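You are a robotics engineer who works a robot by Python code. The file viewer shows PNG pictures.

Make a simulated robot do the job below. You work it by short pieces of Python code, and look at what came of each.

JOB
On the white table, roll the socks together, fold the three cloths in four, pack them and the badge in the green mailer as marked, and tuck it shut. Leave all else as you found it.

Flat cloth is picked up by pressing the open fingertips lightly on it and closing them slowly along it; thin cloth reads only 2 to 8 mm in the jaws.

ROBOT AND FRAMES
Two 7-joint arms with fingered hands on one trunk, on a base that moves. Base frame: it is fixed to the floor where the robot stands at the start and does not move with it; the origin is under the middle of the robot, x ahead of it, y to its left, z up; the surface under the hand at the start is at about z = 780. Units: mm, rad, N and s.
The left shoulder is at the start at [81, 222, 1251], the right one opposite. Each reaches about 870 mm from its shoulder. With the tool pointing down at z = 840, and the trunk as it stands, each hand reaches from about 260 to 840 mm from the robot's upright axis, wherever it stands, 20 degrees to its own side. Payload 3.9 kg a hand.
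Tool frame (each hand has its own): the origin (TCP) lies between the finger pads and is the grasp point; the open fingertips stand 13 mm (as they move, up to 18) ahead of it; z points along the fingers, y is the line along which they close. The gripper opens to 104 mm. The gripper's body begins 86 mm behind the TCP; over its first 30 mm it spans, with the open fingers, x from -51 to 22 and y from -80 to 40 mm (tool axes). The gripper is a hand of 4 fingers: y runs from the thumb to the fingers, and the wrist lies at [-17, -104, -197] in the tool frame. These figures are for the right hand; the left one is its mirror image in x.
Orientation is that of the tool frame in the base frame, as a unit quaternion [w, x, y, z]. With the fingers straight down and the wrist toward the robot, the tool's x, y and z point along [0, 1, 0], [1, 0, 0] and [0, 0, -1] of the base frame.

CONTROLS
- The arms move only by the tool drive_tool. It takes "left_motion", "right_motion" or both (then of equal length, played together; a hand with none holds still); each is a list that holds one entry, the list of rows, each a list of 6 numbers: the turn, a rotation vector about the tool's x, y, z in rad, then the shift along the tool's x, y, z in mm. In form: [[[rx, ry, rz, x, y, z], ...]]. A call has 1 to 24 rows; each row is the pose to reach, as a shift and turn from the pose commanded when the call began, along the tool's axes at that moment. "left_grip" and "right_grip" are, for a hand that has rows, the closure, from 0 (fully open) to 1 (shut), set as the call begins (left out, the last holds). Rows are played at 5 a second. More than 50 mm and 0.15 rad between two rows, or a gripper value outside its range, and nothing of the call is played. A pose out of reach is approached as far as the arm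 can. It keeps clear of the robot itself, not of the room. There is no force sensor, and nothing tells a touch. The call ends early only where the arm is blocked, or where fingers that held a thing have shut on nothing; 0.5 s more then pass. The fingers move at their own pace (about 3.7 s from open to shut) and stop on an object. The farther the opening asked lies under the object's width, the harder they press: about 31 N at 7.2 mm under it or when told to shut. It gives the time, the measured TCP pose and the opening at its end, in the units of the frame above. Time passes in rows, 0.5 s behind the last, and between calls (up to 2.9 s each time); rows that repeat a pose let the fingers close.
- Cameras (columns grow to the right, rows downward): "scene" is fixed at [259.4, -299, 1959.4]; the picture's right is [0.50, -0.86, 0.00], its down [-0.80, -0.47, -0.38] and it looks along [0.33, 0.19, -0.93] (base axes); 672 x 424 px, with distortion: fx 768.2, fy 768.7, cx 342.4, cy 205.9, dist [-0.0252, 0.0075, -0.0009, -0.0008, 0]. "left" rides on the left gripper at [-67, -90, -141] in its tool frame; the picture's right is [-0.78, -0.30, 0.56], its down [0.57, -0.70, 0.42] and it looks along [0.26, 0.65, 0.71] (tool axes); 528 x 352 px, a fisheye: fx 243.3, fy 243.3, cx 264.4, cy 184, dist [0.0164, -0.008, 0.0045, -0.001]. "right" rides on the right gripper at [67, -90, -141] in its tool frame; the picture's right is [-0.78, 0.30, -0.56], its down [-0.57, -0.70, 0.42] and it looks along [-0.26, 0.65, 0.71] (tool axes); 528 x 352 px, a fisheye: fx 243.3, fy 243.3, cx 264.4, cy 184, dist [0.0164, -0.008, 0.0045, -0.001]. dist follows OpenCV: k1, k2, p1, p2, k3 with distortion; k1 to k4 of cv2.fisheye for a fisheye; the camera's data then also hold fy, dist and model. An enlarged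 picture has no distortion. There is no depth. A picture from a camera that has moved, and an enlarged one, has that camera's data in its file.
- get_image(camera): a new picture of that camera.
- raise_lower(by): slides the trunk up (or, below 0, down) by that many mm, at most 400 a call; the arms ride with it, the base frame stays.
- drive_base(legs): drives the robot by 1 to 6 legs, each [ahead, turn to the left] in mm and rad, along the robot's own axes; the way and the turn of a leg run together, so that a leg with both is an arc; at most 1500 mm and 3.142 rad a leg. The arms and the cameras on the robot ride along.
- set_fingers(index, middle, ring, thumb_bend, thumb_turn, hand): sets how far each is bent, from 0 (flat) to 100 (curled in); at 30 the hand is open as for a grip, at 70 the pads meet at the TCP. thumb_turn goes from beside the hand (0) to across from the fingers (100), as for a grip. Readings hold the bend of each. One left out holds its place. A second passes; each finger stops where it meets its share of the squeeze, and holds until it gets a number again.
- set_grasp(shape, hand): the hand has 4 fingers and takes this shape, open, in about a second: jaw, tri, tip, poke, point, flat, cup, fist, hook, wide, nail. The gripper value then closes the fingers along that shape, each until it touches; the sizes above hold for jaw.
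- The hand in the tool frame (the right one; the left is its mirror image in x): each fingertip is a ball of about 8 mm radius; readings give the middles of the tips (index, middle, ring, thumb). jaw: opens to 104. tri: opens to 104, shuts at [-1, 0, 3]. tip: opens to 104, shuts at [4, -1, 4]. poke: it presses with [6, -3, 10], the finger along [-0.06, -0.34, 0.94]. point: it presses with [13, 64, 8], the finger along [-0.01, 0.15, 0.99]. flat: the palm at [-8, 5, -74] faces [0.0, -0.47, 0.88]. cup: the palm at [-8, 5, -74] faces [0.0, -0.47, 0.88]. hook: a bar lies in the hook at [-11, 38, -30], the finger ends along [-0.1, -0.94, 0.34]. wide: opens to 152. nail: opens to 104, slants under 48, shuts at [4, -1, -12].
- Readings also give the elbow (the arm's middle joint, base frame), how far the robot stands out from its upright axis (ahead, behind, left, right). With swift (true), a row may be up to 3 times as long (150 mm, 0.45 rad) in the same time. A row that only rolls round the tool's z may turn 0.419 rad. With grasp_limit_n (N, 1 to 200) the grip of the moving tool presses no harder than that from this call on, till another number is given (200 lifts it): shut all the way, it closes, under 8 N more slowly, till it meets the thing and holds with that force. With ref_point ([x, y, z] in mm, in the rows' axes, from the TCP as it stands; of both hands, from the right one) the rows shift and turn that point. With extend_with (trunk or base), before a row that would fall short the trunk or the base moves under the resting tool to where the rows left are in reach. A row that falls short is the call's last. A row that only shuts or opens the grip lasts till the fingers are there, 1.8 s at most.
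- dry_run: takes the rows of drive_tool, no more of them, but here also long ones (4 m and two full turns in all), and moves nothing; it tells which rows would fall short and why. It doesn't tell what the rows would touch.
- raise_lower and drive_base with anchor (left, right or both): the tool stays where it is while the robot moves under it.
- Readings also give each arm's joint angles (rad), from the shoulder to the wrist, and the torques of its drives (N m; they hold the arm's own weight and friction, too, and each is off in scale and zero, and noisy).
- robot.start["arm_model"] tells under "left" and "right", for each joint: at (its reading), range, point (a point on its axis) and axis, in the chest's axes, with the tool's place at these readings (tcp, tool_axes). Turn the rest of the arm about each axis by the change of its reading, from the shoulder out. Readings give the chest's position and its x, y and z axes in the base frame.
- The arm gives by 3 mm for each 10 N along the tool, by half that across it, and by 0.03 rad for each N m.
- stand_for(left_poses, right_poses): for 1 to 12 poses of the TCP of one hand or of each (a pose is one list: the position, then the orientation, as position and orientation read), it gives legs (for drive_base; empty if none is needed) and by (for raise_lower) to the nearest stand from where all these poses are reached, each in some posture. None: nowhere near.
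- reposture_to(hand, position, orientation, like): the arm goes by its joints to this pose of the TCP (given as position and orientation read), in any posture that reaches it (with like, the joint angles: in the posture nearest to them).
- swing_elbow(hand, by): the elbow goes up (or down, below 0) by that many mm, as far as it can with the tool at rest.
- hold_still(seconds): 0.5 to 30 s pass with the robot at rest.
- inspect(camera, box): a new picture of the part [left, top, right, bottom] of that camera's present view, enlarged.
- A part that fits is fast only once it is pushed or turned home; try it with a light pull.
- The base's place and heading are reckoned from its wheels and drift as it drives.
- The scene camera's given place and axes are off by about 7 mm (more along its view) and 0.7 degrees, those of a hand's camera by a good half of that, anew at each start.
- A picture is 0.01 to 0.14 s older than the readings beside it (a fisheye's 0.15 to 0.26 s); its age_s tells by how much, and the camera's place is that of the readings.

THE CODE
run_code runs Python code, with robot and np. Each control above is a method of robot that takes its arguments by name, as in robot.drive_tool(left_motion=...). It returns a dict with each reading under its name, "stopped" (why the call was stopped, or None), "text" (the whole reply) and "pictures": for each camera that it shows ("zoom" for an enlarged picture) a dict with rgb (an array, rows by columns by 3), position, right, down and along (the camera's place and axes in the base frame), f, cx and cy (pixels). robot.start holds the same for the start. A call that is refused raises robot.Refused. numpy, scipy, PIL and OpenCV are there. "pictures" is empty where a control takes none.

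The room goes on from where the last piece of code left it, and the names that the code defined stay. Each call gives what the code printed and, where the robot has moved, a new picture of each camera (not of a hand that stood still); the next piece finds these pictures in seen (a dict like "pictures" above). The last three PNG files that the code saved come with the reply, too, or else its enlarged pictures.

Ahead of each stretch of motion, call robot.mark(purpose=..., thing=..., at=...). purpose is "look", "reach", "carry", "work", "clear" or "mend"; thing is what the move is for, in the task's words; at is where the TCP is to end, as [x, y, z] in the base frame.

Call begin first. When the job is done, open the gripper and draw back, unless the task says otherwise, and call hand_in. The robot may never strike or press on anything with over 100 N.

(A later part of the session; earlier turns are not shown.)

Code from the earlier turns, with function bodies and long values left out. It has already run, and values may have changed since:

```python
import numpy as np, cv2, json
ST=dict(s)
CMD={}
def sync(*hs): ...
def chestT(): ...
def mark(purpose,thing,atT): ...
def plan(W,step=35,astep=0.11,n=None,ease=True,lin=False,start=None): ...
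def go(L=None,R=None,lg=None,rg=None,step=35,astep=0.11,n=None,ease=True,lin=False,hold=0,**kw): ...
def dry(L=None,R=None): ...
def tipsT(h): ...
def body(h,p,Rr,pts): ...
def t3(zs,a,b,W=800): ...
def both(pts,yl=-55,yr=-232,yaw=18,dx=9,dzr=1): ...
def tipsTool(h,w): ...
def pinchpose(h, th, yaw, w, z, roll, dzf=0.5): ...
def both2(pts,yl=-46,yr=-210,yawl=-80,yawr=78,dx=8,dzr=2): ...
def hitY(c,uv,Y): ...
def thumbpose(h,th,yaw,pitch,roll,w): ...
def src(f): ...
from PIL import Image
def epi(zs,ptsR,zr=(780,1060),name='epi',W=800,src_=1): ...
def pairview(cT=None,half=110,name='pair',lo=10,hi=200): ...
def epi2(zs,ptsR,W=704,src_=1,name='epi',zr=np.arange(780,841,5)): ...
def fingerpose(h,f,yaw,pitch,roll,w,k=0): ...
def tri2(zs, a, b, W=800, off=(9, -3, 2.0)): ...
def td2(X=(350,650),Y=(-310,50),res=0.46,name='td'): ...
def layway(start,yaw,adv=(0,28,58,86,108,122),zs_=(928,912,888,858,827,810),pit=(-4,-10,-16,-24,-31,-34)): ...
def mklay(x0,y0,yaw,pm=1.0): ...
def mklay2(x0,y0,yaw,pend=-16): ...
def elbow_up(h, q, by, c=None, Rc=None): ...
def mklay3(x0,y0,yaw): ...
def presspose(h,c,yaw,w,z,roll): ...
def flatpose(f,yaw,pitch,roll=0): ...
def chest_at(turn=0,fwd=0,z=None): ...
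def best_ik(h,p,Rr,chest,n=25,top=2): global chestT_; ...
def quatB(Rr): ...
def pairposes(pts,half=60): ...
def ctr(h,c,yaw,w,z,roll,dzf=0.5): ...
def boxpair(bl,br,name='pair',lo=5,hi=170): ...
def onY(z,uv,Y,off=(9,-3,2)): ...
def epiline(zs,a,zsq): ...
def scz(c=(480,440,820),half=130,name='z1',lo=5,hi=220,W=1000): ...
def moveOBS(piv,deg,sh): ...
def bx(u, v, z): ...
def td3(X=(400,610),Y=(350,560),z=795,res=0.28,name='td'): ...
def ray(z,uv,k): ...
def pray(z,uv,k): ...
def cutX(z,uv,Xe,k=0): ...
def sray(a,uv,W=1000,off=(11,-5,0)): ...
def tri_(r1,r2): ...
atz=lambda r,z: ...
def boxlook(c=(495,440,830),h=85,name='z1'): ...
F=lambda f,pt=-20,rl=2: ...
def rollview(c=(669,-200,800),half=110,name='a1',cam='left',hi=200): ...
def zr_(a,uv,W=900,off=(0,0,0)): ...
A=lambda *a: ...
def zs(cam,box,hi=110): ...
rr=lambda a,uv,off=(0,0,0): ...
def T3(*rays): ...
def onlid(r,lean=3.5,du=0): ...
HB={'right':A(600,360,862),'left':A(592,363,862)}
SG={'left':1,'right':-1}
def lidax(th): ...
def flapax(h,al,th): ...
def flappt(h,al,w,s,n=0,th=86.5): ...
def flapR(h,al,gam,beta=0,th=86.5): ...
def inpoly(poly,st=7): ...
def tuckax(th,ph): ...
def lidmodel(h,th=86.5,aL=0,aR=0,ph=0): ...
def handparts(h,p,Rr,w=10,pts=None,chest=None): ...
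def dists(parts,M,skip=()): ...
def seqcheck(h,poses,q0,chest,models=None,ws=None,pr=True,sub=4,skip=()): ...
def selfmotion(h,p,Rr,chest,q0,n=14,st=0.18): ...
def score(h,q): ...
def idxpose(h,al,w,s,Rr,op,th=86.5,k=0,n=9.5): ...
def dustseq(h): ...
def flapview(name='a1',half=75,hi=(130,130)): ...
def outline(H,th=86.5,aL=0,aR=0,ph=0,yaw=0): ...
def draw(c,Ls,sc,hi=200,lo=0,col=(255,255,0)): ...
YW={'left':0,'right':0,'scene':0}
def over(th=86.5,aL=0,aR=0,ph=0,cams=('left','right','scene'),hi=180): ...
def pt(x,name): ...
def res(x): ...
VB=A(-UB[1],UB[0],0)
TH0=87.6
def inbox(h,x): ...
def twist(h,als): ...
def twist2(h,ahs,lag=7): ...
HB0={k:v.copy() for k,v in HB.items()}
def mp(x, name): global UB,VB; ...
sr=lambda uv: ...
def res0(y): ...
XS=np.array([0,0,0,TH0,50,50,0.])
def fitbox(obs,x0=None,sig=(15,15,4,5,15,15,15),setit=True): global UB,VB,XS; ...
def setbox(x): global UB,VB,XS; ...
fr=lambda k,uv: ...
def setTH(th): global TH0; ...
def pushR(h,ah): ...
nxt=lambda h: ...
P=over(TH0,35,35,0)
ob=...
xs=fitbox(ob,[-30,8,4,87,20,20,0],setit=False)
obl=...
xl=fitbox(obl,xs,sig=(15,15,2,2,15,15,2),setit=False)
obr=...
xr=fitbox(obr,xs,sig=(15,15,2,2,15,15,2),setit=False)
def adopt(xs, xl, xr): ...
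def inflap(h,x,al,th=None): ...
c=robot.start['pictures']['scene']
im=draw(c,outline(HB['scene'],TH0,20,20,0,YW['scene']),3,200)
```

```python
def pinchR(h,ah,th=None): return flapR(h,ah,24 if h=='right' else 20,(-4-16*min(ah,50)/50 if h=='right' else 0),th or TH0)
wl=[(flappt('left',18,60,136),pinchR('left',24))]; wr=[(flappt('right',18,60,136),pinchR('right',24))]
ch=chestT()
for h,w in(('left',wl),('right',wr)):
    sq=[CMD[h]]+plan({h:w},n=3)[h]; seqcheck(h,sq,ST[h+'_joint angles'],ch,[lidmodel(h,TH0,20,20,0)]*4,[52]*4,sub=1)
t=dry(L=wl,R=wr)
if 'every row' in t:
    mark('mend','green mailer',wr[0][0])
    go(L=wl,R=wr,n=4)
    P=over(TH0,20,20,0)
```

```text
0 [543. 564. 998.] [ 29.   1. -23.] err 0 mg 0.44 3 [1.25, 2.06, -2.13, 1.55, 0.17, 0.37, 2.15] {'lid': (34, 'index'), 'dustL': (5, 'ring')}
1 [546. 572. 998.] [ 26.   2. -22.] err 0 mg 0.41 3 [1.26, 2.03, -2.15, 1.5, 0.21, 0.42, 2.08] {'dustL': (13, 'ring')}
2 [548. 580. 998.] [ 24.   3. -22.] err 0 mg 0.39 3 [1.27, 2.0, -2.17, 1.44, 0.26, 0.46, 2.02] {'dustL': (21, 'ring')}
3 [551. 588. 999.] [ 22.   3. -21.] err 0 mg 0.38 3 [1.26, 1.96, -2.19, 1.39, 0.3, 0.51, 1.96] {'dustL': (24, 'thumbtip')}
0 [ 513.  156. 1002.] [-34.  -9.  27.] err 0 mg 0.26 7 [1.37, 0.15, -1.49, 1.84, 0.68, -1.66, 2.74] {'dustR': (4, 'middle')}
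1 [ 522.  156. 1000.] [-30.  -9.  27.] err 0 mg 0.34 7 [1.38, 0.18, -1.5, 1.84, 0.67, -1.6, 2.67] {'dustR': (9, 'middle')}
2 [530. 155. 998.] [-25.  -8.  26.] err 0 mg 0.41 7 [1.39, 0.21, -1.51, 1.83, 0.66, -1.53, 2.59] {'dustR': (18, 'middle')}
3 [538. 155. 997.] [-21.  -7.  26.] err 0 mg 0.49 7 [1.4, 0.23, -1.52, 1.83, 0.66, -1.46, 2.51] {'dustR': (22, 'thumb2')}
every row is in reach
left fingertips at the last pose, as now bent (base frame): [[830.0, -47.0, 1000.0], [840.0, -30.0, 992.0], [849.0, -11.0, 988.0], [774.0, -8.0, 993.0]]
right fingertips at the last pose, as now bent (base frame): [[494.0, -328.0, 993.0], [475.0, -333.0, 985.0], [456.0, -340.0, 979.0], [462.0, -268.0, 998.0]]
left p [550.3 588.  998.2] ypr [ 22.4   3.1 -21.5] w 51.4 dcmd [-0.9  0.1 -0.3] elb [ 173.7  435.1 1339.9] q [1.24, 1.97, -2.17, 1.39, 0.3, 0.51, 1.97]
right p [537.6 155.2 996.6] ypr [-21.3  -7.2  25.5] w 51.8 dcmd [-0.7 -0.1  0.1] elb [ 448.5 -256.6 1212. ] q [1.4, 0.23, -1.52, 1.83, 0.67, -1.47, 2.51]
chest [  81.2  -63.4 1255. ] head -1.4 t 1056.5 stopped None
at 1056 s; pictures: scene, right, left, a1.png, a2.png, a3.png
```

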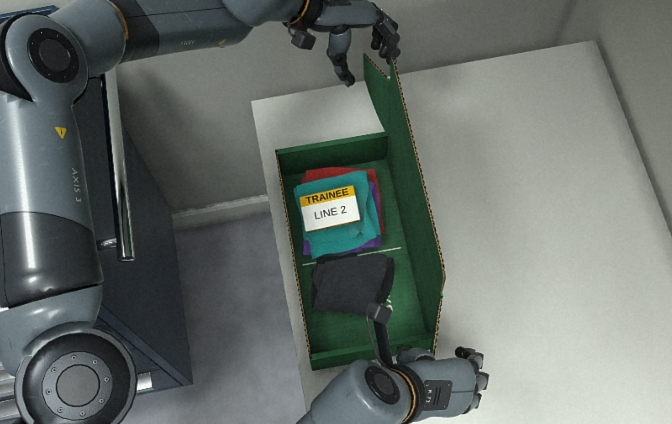

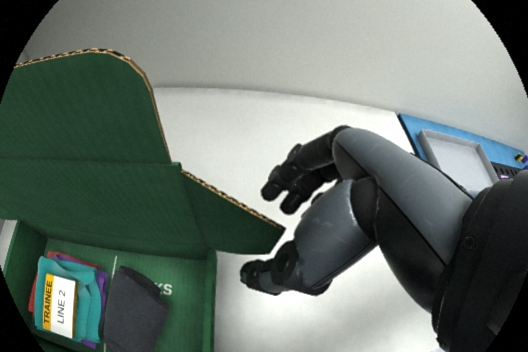

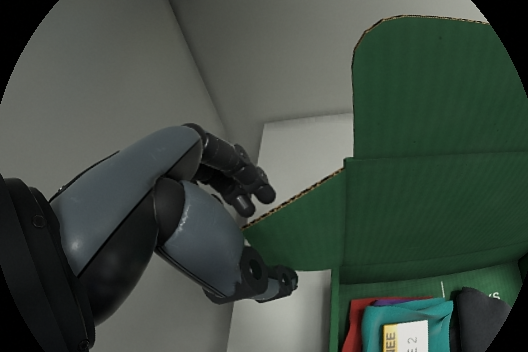

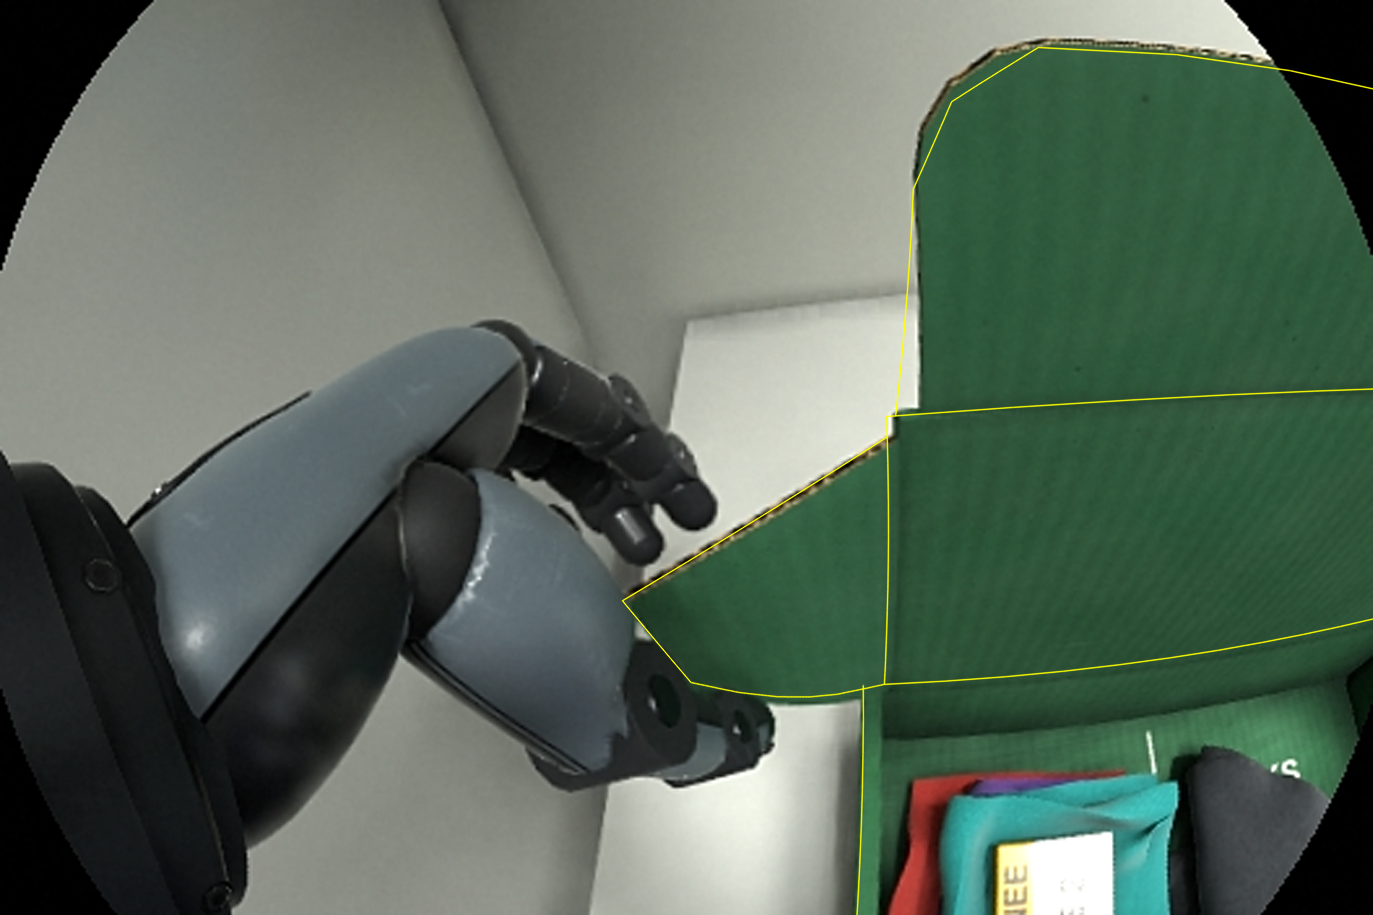

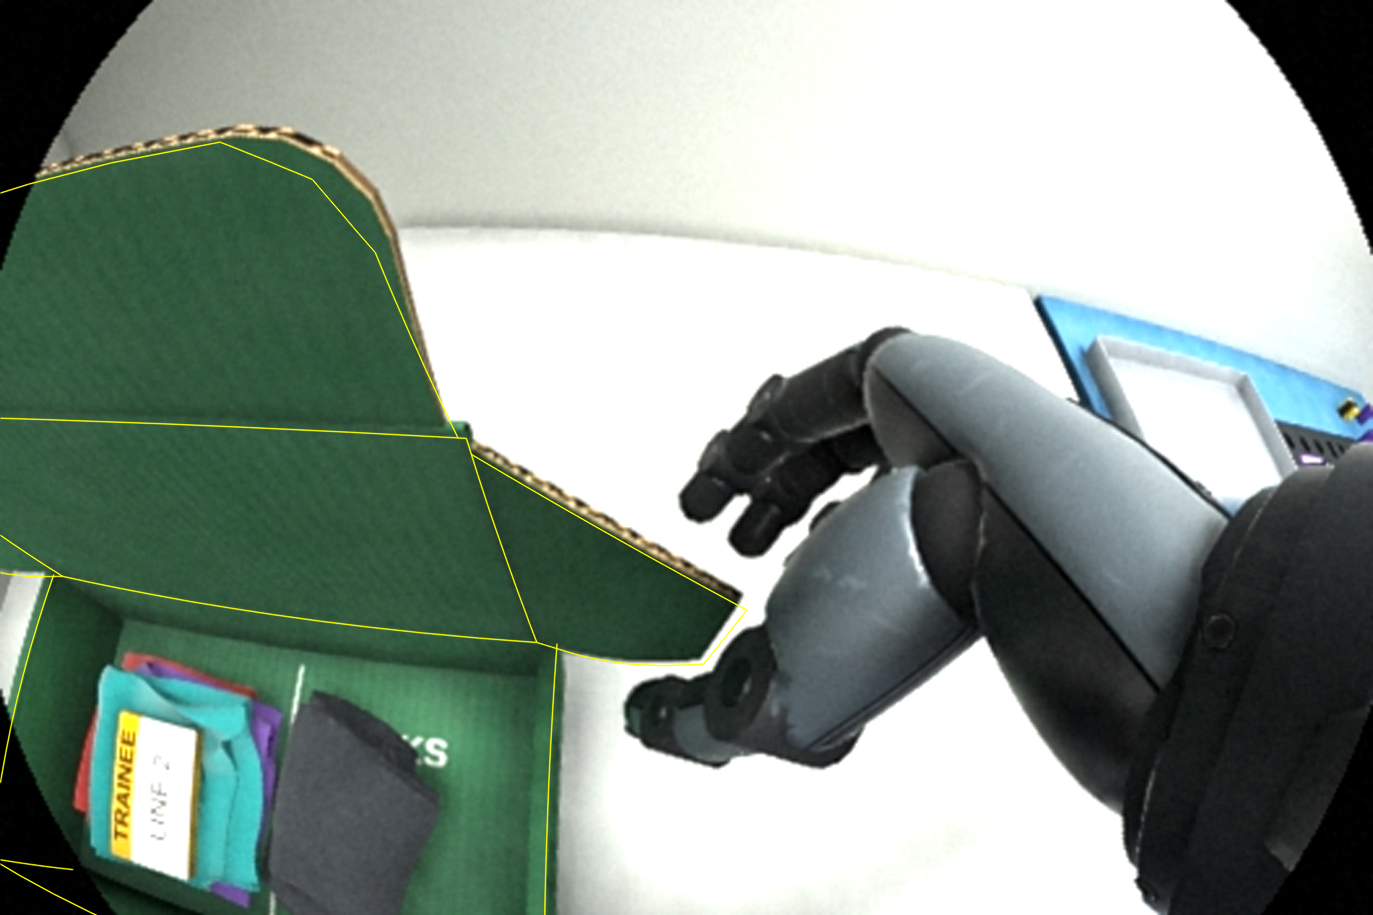

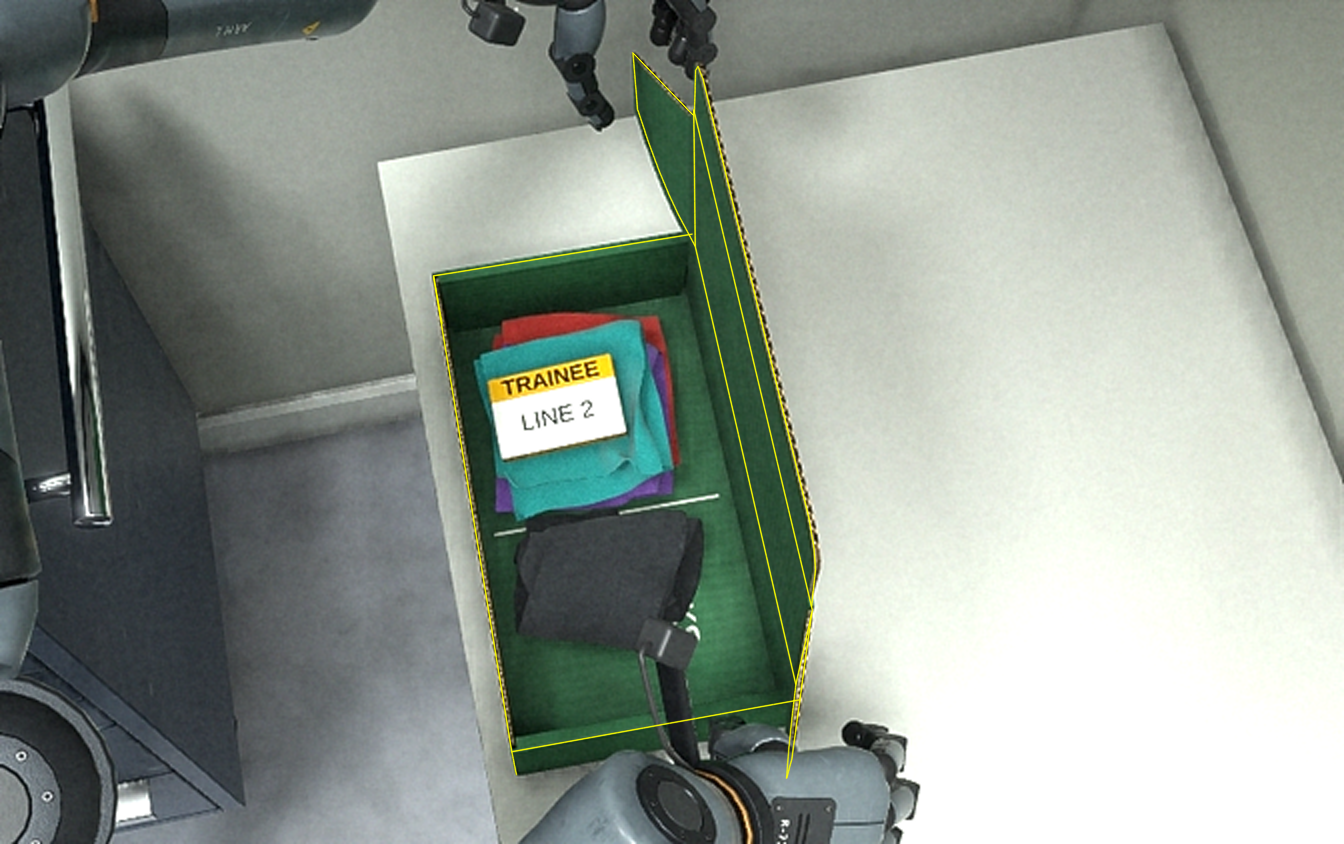

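```python
SH=A(50,-26,0)
steps=[(35,37,0.15),(50,46,0.45),(65,53,0.75),(80,56,1.0)]
def pseq(h): return [(flappt(h,a,60,136)+SH*f,pinchR(h,ah)) for a,ah,f in steps]
wl,wr=pseq('left'),pseq('right')
def shifted(M,d): return {k:v+d for k,v in M.items()}
for h,w in(('left',wl),('right',wr)): seqcheck(h,w,ST[h+'_joint angles'],ch,[shifted(lidmodel(h,TH0,a,a,0),SH*f) for a,ah,f in steps],[4,5,7,10],skip=('index','middle','thumbtip'))
t=dry(L=wl,R=wr)
```

```text
0 [543. 577. 998.] [ 35.   3. -22.] err 0 mg 0.42 3 [1.26, 2.08, -2.14, 1.61, 0.25, 0.24, 2.12] {'dustL': (9, 'thumb2')}
1 [546. 559. 997.] [ 44.   3. -23.] err 0 mg 0.44 2 [1.18, 2.12, -2.04, 1.75, 0.2, 0.03, 2.29] {'dustL': (9, 'thumb2')}
2 [552. 538. 996.] [ 51.   2. -23.] err 0 mg 0.44 2 [1.03, 2.13, -1.88, 1.88, 0.26, -0.16, 2.35] {'dustL': (8, 'thumb2')}
3 [559. 517. 996.] [ 54.   2. -23.] err 0 mg 0.44 2 [1.01, 2.13, -1.83, 1.97, 0.31, -0.28, 2.35] {'lid': (38, 'index2'), 'dustL': (7, 'thumb2')}
0 [530. 160. 996.] [-32. -11.  27.] err 0 mg 0.33 7 [1.37, 0.16, -1.49, 1.79, 0.7, -1.57, 2.68] {'dustR': (4, 'thumb2')}
1 [534. 163. 995.] [-40. -14.  28.] err 0 mg 0.22 7 [1.35, 0.12, -1.46, 1.74, 0.72, -1.62, 2.78] {'dustR': (3, 'thumb2')}
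2 [541. 169. 994.] [-46. -16.  28.] err 0 mg 0.15 7 [1.34, 0.07, -1.44, 1.67, 0.73, -1.66, 2.86] {'dustR': (2, 'thumb2')}
3 [550. 177. 994.] [-49. -16.  28.] err 0 mg 0.12 7 [1.35, 0.02, -1.43, 1.59, 0.74, -1.67, 2.88] {'lid': (35, 'index2'), 'dustR': (1, 'thumb2')}
every row is in reach
left fingertips at the last pose, as now bent (base frame): [[791.0, -83.0, 997.0], [791.0, -64.0, 989.0], [788.0, -43.0, 984.0], [723.0, -81.0, 992.0]]
right fingertips at the last pose, as now bent (base frame): [[503.0, -328.0, 986.0], [484.0, -323.0, 977.0], [464.0, -319.0, 970.0], [502.0, -261.0, 1000.0]]
at 1056 s; pictures: scene
```

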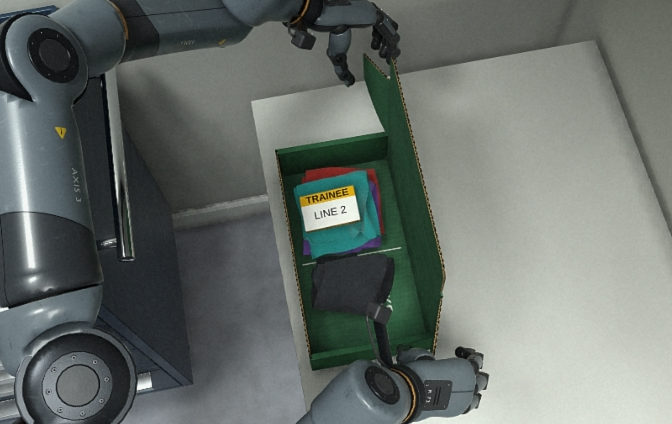

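```python
mark('work','green mailer',wr[-1][0])
go(L=[CMD['left']],R=[CMD['right']],n=1,hold=9,lg=1.0,rg=1.0,grasp_limit_n=8)
print([np.round(tipsT(h)).tolist() for h in('left','right')])
zz=flapview('a4',hi=(170,170))
```

```text
left p [550.5 588.3 997.5] ypr [ 22.5   3.1 -21.5] w 1.5 dcmd [-0.7  0.4 -1. ] elb [ 175.2  435.2 1340. ] q [1.24, 1.96, -2.17, 1.39, 0.3, 0.51, 1.97]
right p [537.7 155.4 996.7] ypr [-21.4  -7.2  25.6] w 1.2 dcmd [-0.6  0.2  0.2] elb [ 448.5 -256.6 1212. ] q [1.4, 0.23, -1.52, 1.83, 0.67, -1.47, 2.51]
chest [  81.3  -62.9 1254.9] head -1.4 t 1060.6 stopped None
[[[558.0, 584.0, 997.0], [555.0, 600.0, 990.0], [541.0, 613.0, 987.0], [542.0, 584.0, 995.0]], [[545.0, 162.0, 995.0], [540.0, 146.0, 987.0], [527.0, 132.0, 984.0], [528.0, 160.0, 996.0]]]
at 1061 s; pictures: scene, right, left, a4.png
```

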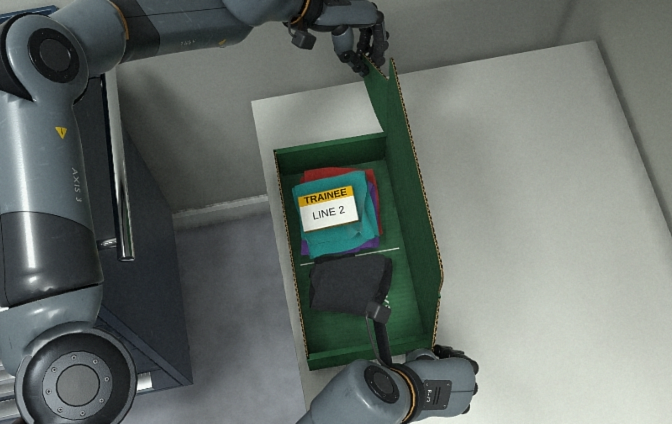

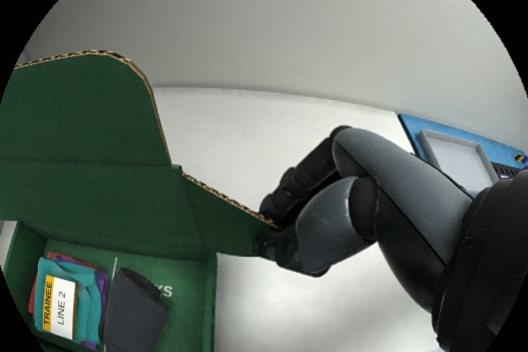

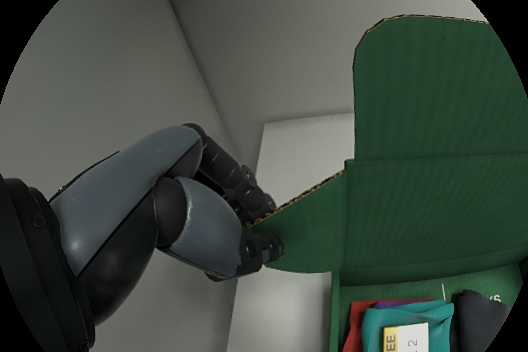

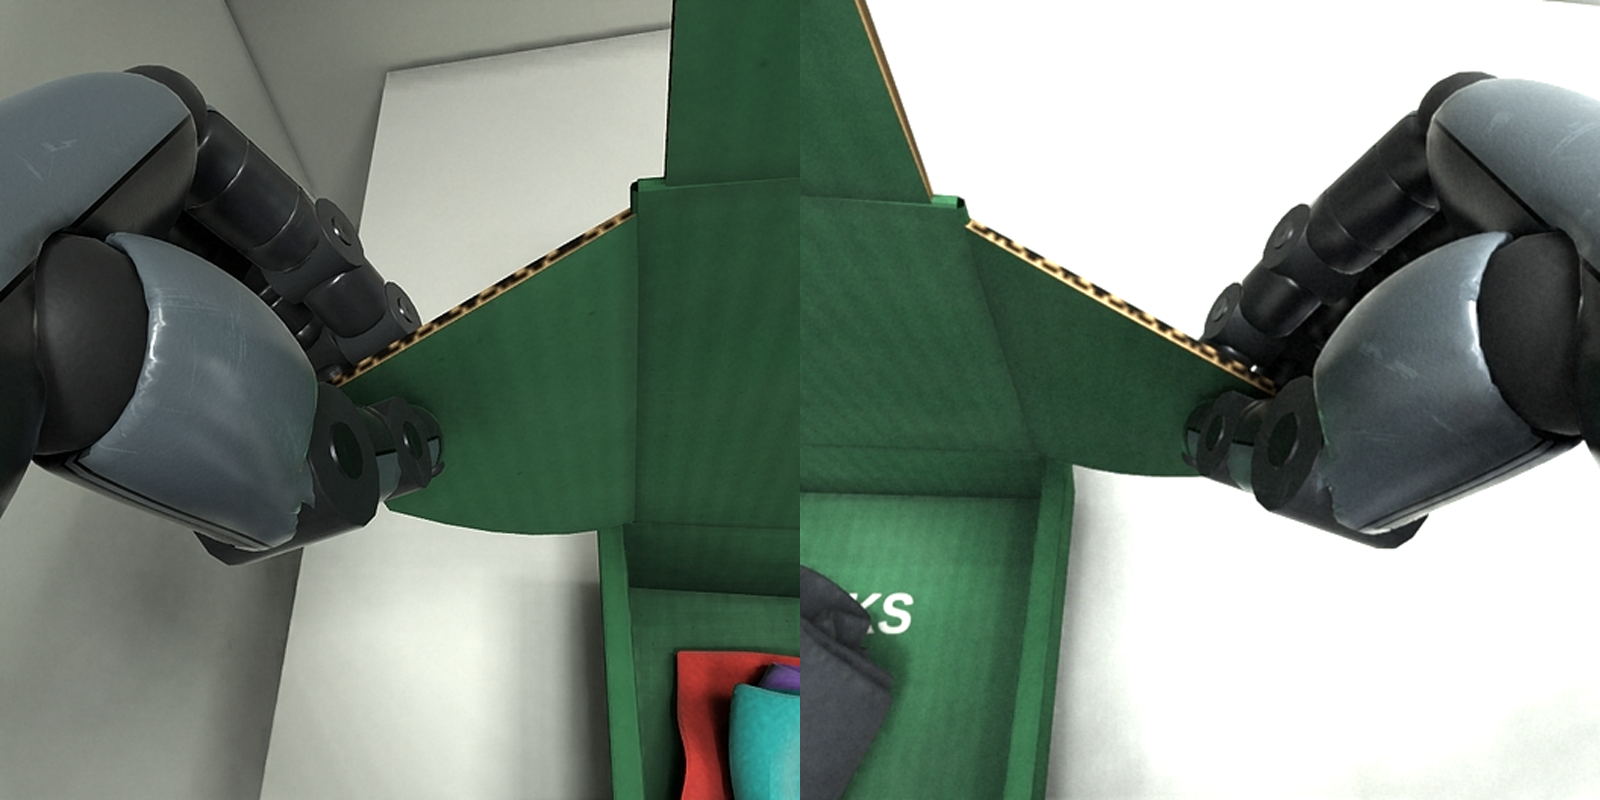

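```python
XS0=XS.copy(); HBs={k:v.copy() for k,v in HB.items()}
go(L=wl[:2],R=wr[:2],step=10,astep=0.06)
x=XS0.copy(); x[:2]+=SH[:2]*0.45; setbox(x)
P=over(TH0,50,50,0)
```

```text
left p [543.1 561.8 999.3] ypr [ 44.8   2.7 -22.3] w 0.3 dcmd [-2.6  3.1  2.5] elb [ 134.5  427.  1358.9] q [1.13, 2.12, -2.0, 1.75, 0.19, 0.02, 2.31]
right p [532.7 161.2 997.4] ypr [-39.8 -13.9  27.2] w 1.4 dcmd [-1.4 -1.8  2.6] elb [ 439.3 -230.9 1187.8] q [1.34, 0.12, -1.44, 1.74, 0.71, -1.64, 2.77]
chest [  79.8  -63.6 1255.1] head -1.4 t 1062.7 stopped None
at 1063 s; pictures: scene, right, left, a1.png, a2.png, a3.png
```

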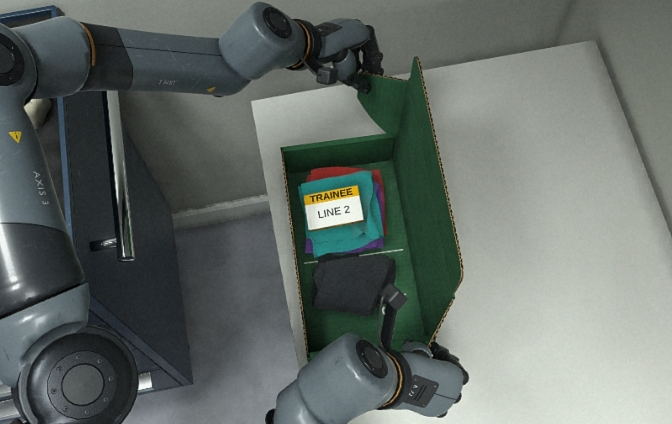

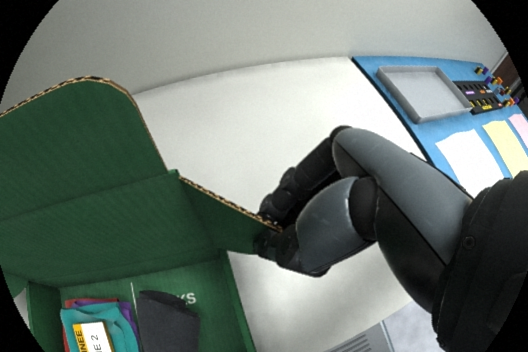

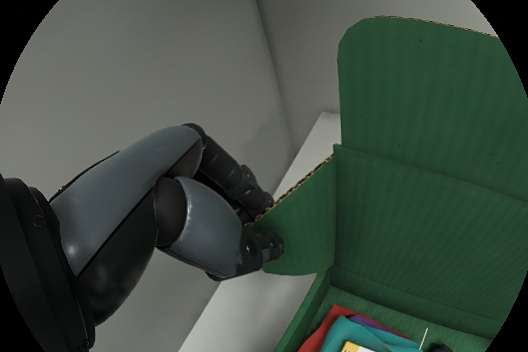

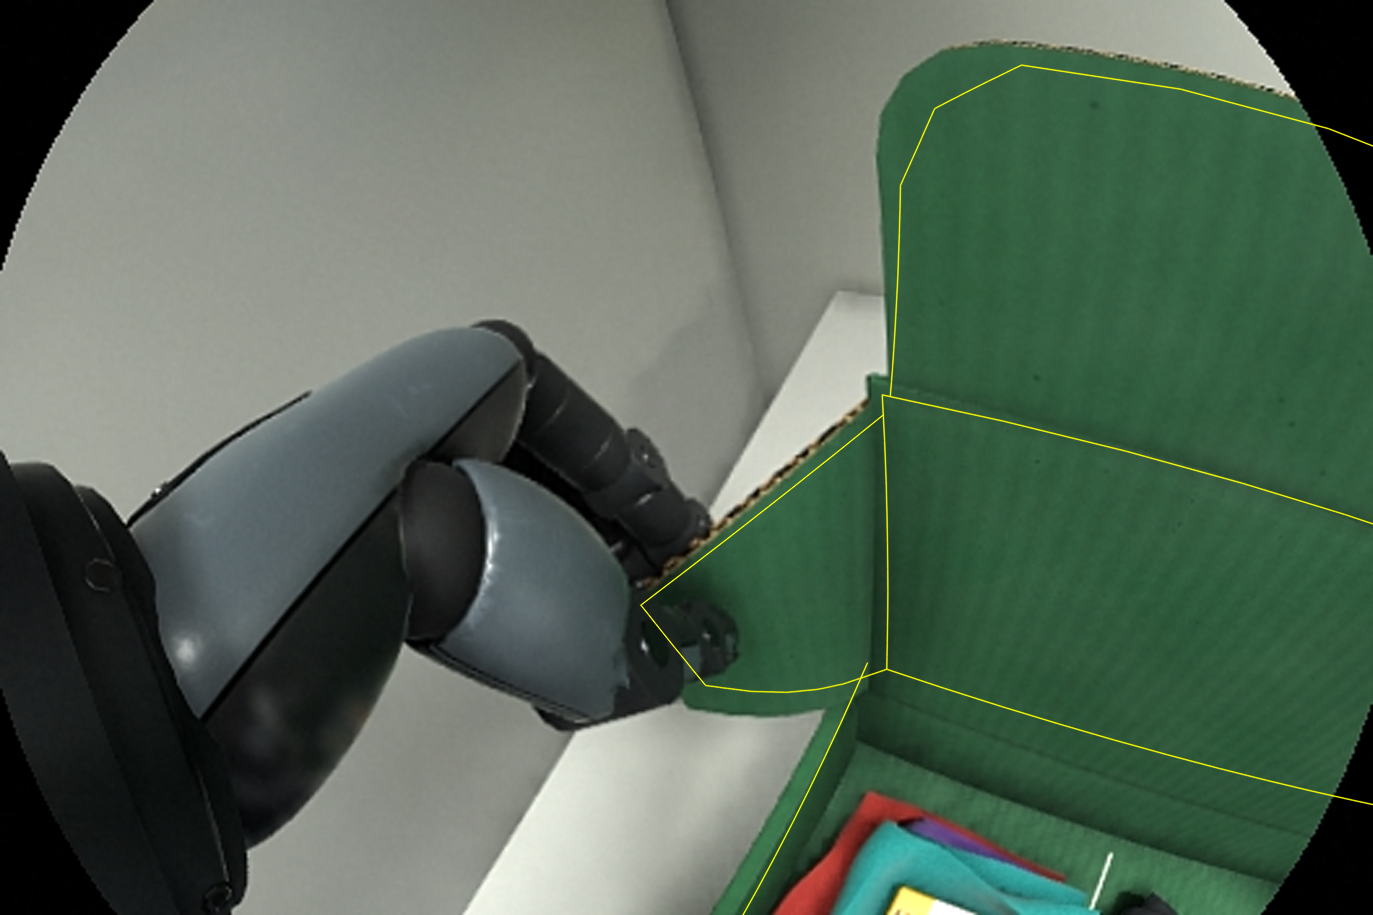

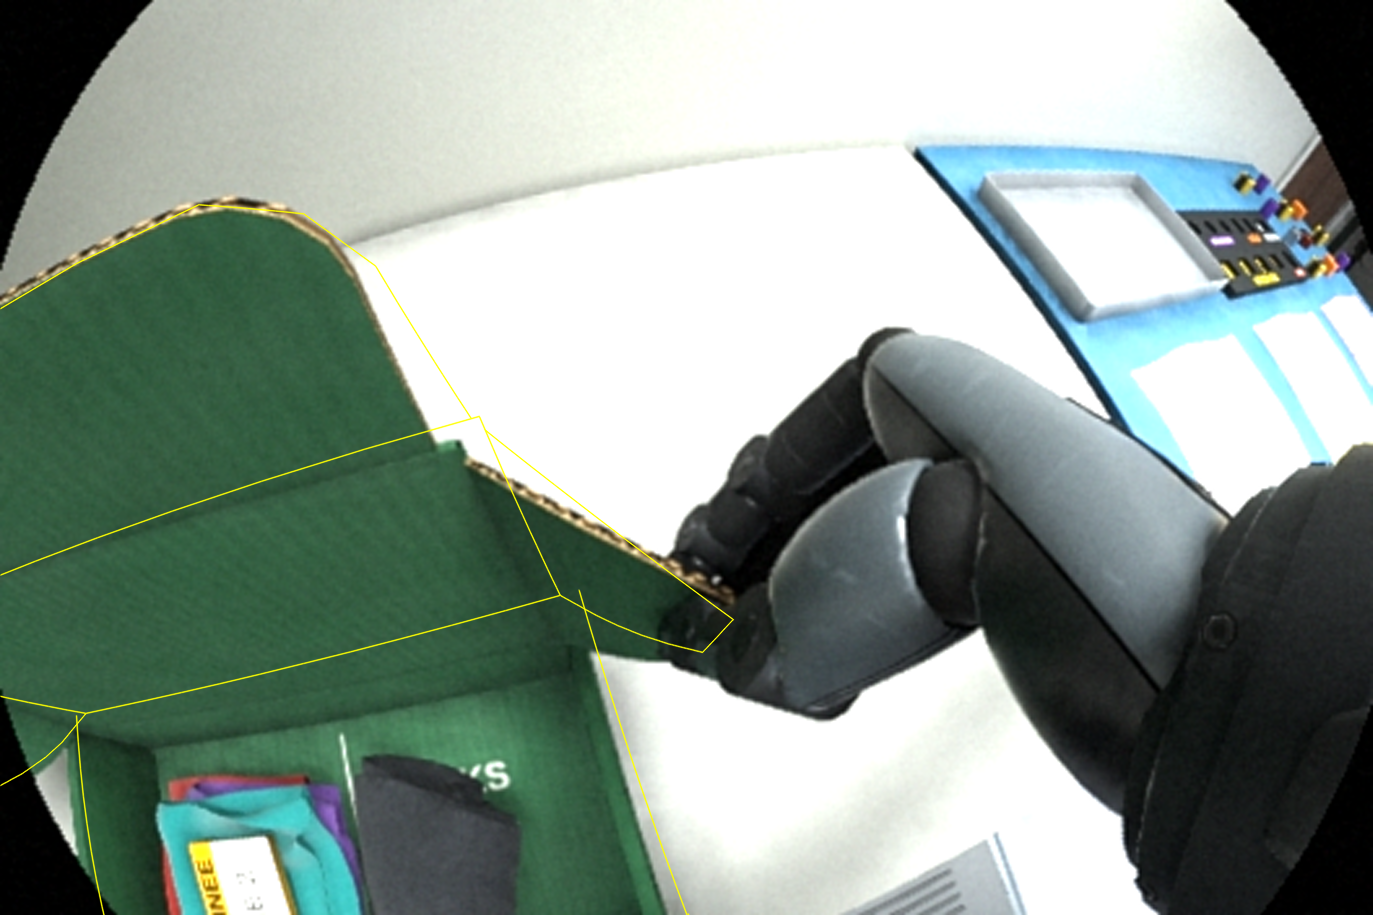

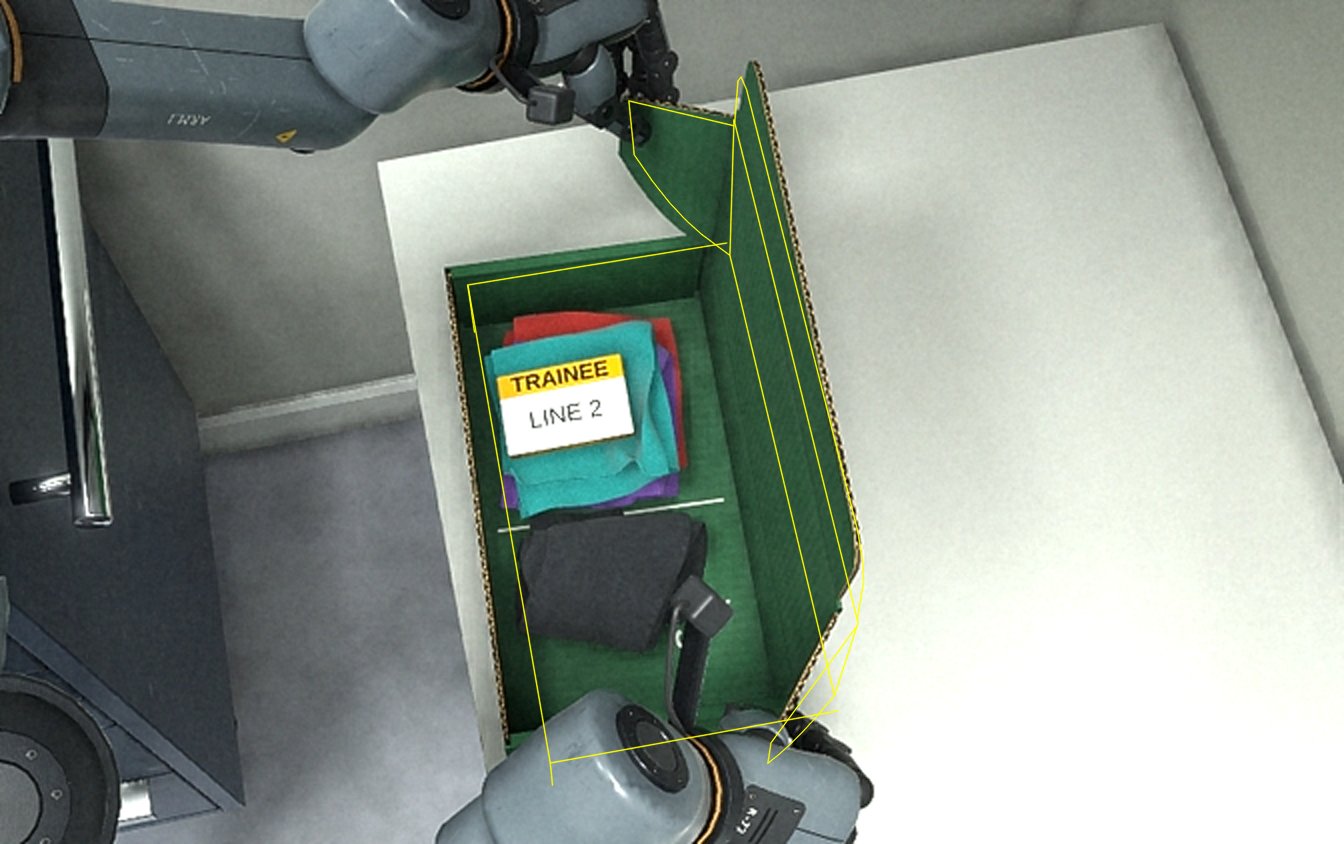

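```python
ob=[('scene',n,sr(uv)) for n,uv in [('Lwallf',(445,268)),('Rcrease',(839,606)),('Ldlow',(620,153)),('Lnotch',(733,120)),('Llinef',(498,531)),('Llineb',(724,499)),('Lfloorb',(696,294)),('Ltop',(758,66)),('Rfootf',(508,763))]]
xs=fitbox(ob,[-20,16,2,92,50,40,0],sig=(15,15,4,5,15,15,1),setit=False)
obl=[('left',n,fr('left',uv)) for n,uv in [('Lnotch',(868,400)),('Lcrease',(868,377)),('Lside',(877,160)),('Lfloorb',(857,740)),('Ldlow',(686,706)),('Llineb',(1111,854))]]
xl=fitbox(obl,xs,sig=(15,15,2,3,15,15,1),setit=False)
obr=[('right',n,fr('right',uv)) for n,uv in [('Rnotch',(466,460)),('Rcrease',(460,441)),('Rfloorb',(574,675)),('Lfloorb',(158,748)),('Llineb',(342,735)),('Rwallb',(592,652))]]
xr=fitbox(obr,xs,sig=(15,15,2,3,15,15,1),setit=False)
print(ST['left_joint torques'] if 'left_joint torques' in ST else [k for k in ST])
```

```text
dx dy yaw th aL aR ph [-19.5  13.1   1.9  91.7  59.8  40.    0.1] [('s:Lwallf', 0.4), ('s:Rcrease', 2.1), ('s:Ldlow', 1.7), ('s:Lnotch', 3.0), ('s:Llinef', 1.3), ('s:Llineb', 0.7), ('s:Lfloorb', 0.8), ('s:Ltop', 1.8), ('s:Rfootf', 2.3)]
dx dy yaw th aL aR ph [-23.    9.6   1.2  92.   58.3  40.    0.4] [('l:Lnotch', 0.7), ('l:Lcrease', 0.8), ('l:Lside', 0.8), ('l:Lfloorb', 1.0), ('l:Ldlow', 0.0), ('l:Llineb', 0.1)]
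dx dy yaw th aL aR ph [-18.3  11.8   0.9  92.9  59.8  40.    0.1] [('r:Rnotch', 1.0), ('r:Rcrease', 1.0), ('r:Rfloorb', 1.9), ('r:Lfloorb', 2.0), ('r:Llineb', 1.1), ('r:Rwallb', 2.3)]
[4.44, 4.6, 7.75, 0.44, -0.26, 1.08, 0.0]
at 1063 s; pictures: none, as the robot has not moved
```

```python
xs[5]=38
adopt(xs,xl,xr); sync()
mat={h:inflap(h,CMD[h][0],XS[4] if h=='left' else XS[5]) for h in('left','right')}; print(mat)
for h,a in(('left',XS[4]),('right',XS[5])): print(h,[inflap(h,t,a) for t in tipsT(h)])
Xc=XS.copy(); Xt=A(25,-8,3,90,80,78,0)
def stateposes(xa,xb,fs,ahs,lift):
    out={'left':[],'right':[]}; mods={'left':[],'right':[]}
    for f,ah,lf in zip(fs,ahs,lift):
        x=xa*(1-f)+xb*f; setbox(x)
        for h,a,ah_ in(('left',x[4],ah[0]),('right',x[5],ah[1])):
            w,s,n=mat[h]; out[h].append((flappt(h,a,w,s,n*(1-f),x[3])+[0,0,lf],flapR(h,ah_,(24 if h=='right' else 20)+(x[3]-87),(-4-16*min(ah_,50)/50 if h=='right' else 0),x[3]))); mods[h].append(lidmodel(h,x[3],x[4],x[5],0))
    setbox(xa); return out,mods
W_,M_=stateposes(Xc,Xt,[0.1,0.4,0.7,1.0],[(52,50),(56,54),(58,57),(60,58)],[2,4,4,1])
ch=chestT()
for h in W_: seqcheck(h,W_[h],ST[h+'_joint angles'],ch,M_[h],[4,5,7,10],skip=('index','middle','thumbtip'))
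t=dry(L=W_['left'],R=W_['right'])
```

```text
[-19.5  13.1   1.4  91.7  59.8  38.    0.1] {'right': array([580., 366., 862.]), 'left': array([572., 363., 864.]), 'scene': array([583., 379., 855.])} {'left': 0, 'right': 0, 'scene': np.float64(1.6219458057984293)}
{'left': [60.0, 134.0, 6.0], 'right': [59.0, 134.0, 3.0]}
left [[51.0, 133.0, 13.0], [68.0, 128.0, 15.0], [86.0, 122.0, 12.0], [60.0, 132.0, -2.0]]
right [[50.0, 133.0, 7.0], [67.0, 125.0, 8.0], [84.0, 121.0, 2.0], [58.0, 135.0, -8.0]]
0 [ 545.  557. 1001.] [ 47.  -1. -23.] err 0 mg 0.45 2 [0.67, 2.11, -1.58, 1.74, 0.17, 0.07, 2.49] {'dustL': (2, 'thumb2')}
1 [ 551.  544. 1003.] [ 52.  -1. -23.] err 0 mg 0.41 7 [0.47, 2.14, -1.37, 1.82, 0.18, -0.04, 2.59] {'dustL': (4, 'thumb2')}
2 [ 558.  530. 1002.] [ 54.  -0. -23.] err 0 mg 0.41 7 [0.34, 2.15, -1.24, 1.88, 0.25, -0.14, 2.59] {'dustL': (6, 'thumb2')}
3 [567. 515. 999.] [ 57.  -0. -23.] err 0 mg 0.43 2 [0.27, 2.14, -1.14, 1.93, 0.34, -0.24, 2.55] {'dustL': (8, 'thumb2')}
0 [534. 162. 999.] [-45. -19.  29.] err 0 mg 0.14 7 [1.3, 0.12, -1.41, 1.74, 0.71, -1.65, 2.86] {'dustR': (1, 'thumb2')}
1 [ 539.  165. 1001.] [-49. -18.  29.] err 0 mg 0.11 7 [1.31, 0.08, -1.4, 1.69, 0.72, -1.68, 2.9] {'dustR': (2, 'thumb2')}
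2 [ 547.  170. 1000.] [-51. -18.  29.] err 0 mg 0.09 7 [1.32, 0.04, -1.39, 1.63, 0.73, -1.7, 2.91] {'dustR': (2, 'thumb2')}
3 [557. 176. 997.] [-52. -18.  28.] err 0 mg 0.1 7 [1.33, 0.01, -1.39, 1.56, 0.74, -1.67, 2.9] {'lid': (36, 'index2'), 'dustR': (1, 'thumb2')}
every row is in reach
left fingertips at the last pose, as now bent (base frame): [[769.0, -94.0, 995.0], [765.0, -77.0, 989.0], [757.0, -60.0, 985.0], [753.0, -89.0, 995.0]]
right fingertips at the last pose, as now bent (base frame): [[510.0, -306.0, 993.0], [494.0, -302.0, 985.0], [478.0, -292.0, 981.0], [506.0, -290.0, 996.0]]
at 1063 s; pictures: scene
```

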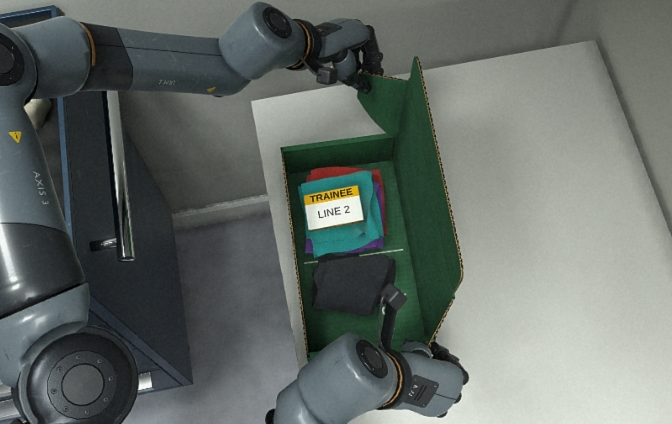

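```python
go(L=W_['left'][:2],R=W_['right'][:2],step=7,astep=0.05)
x=Xc*0.6+Xt*0.4; setbox(x)
P=over(*x[3:7])
```

```text
left p [ 551.9  543.8 1002.3] ypr [ 51.6  -0.6 -23.4] w 0.0 dcmd [ 0.7  0.1 -0.6] elb [ 154.1  419.1 1384.2] q [0.52, 2.13, -1.42, 1.81, 0.13, -0.04, 2.63]
right p [538.9 165.4 999.3] ypr [-48.7 -18.5  28.5] w 2.0 dcmd [-0.1 -0.1 -1.5] elb [ 435.3 -221.9 1180. ] q [1.31, 0.08, -1.4, 1.69, 0.73, -1.68, 2.9]
chest [  80.1  -63.3 1256.4] head -1.4 t 1064.4 stopped None
at 1064 s; pictures: scene, right, left, a1.png, a2.png, a3.png
```

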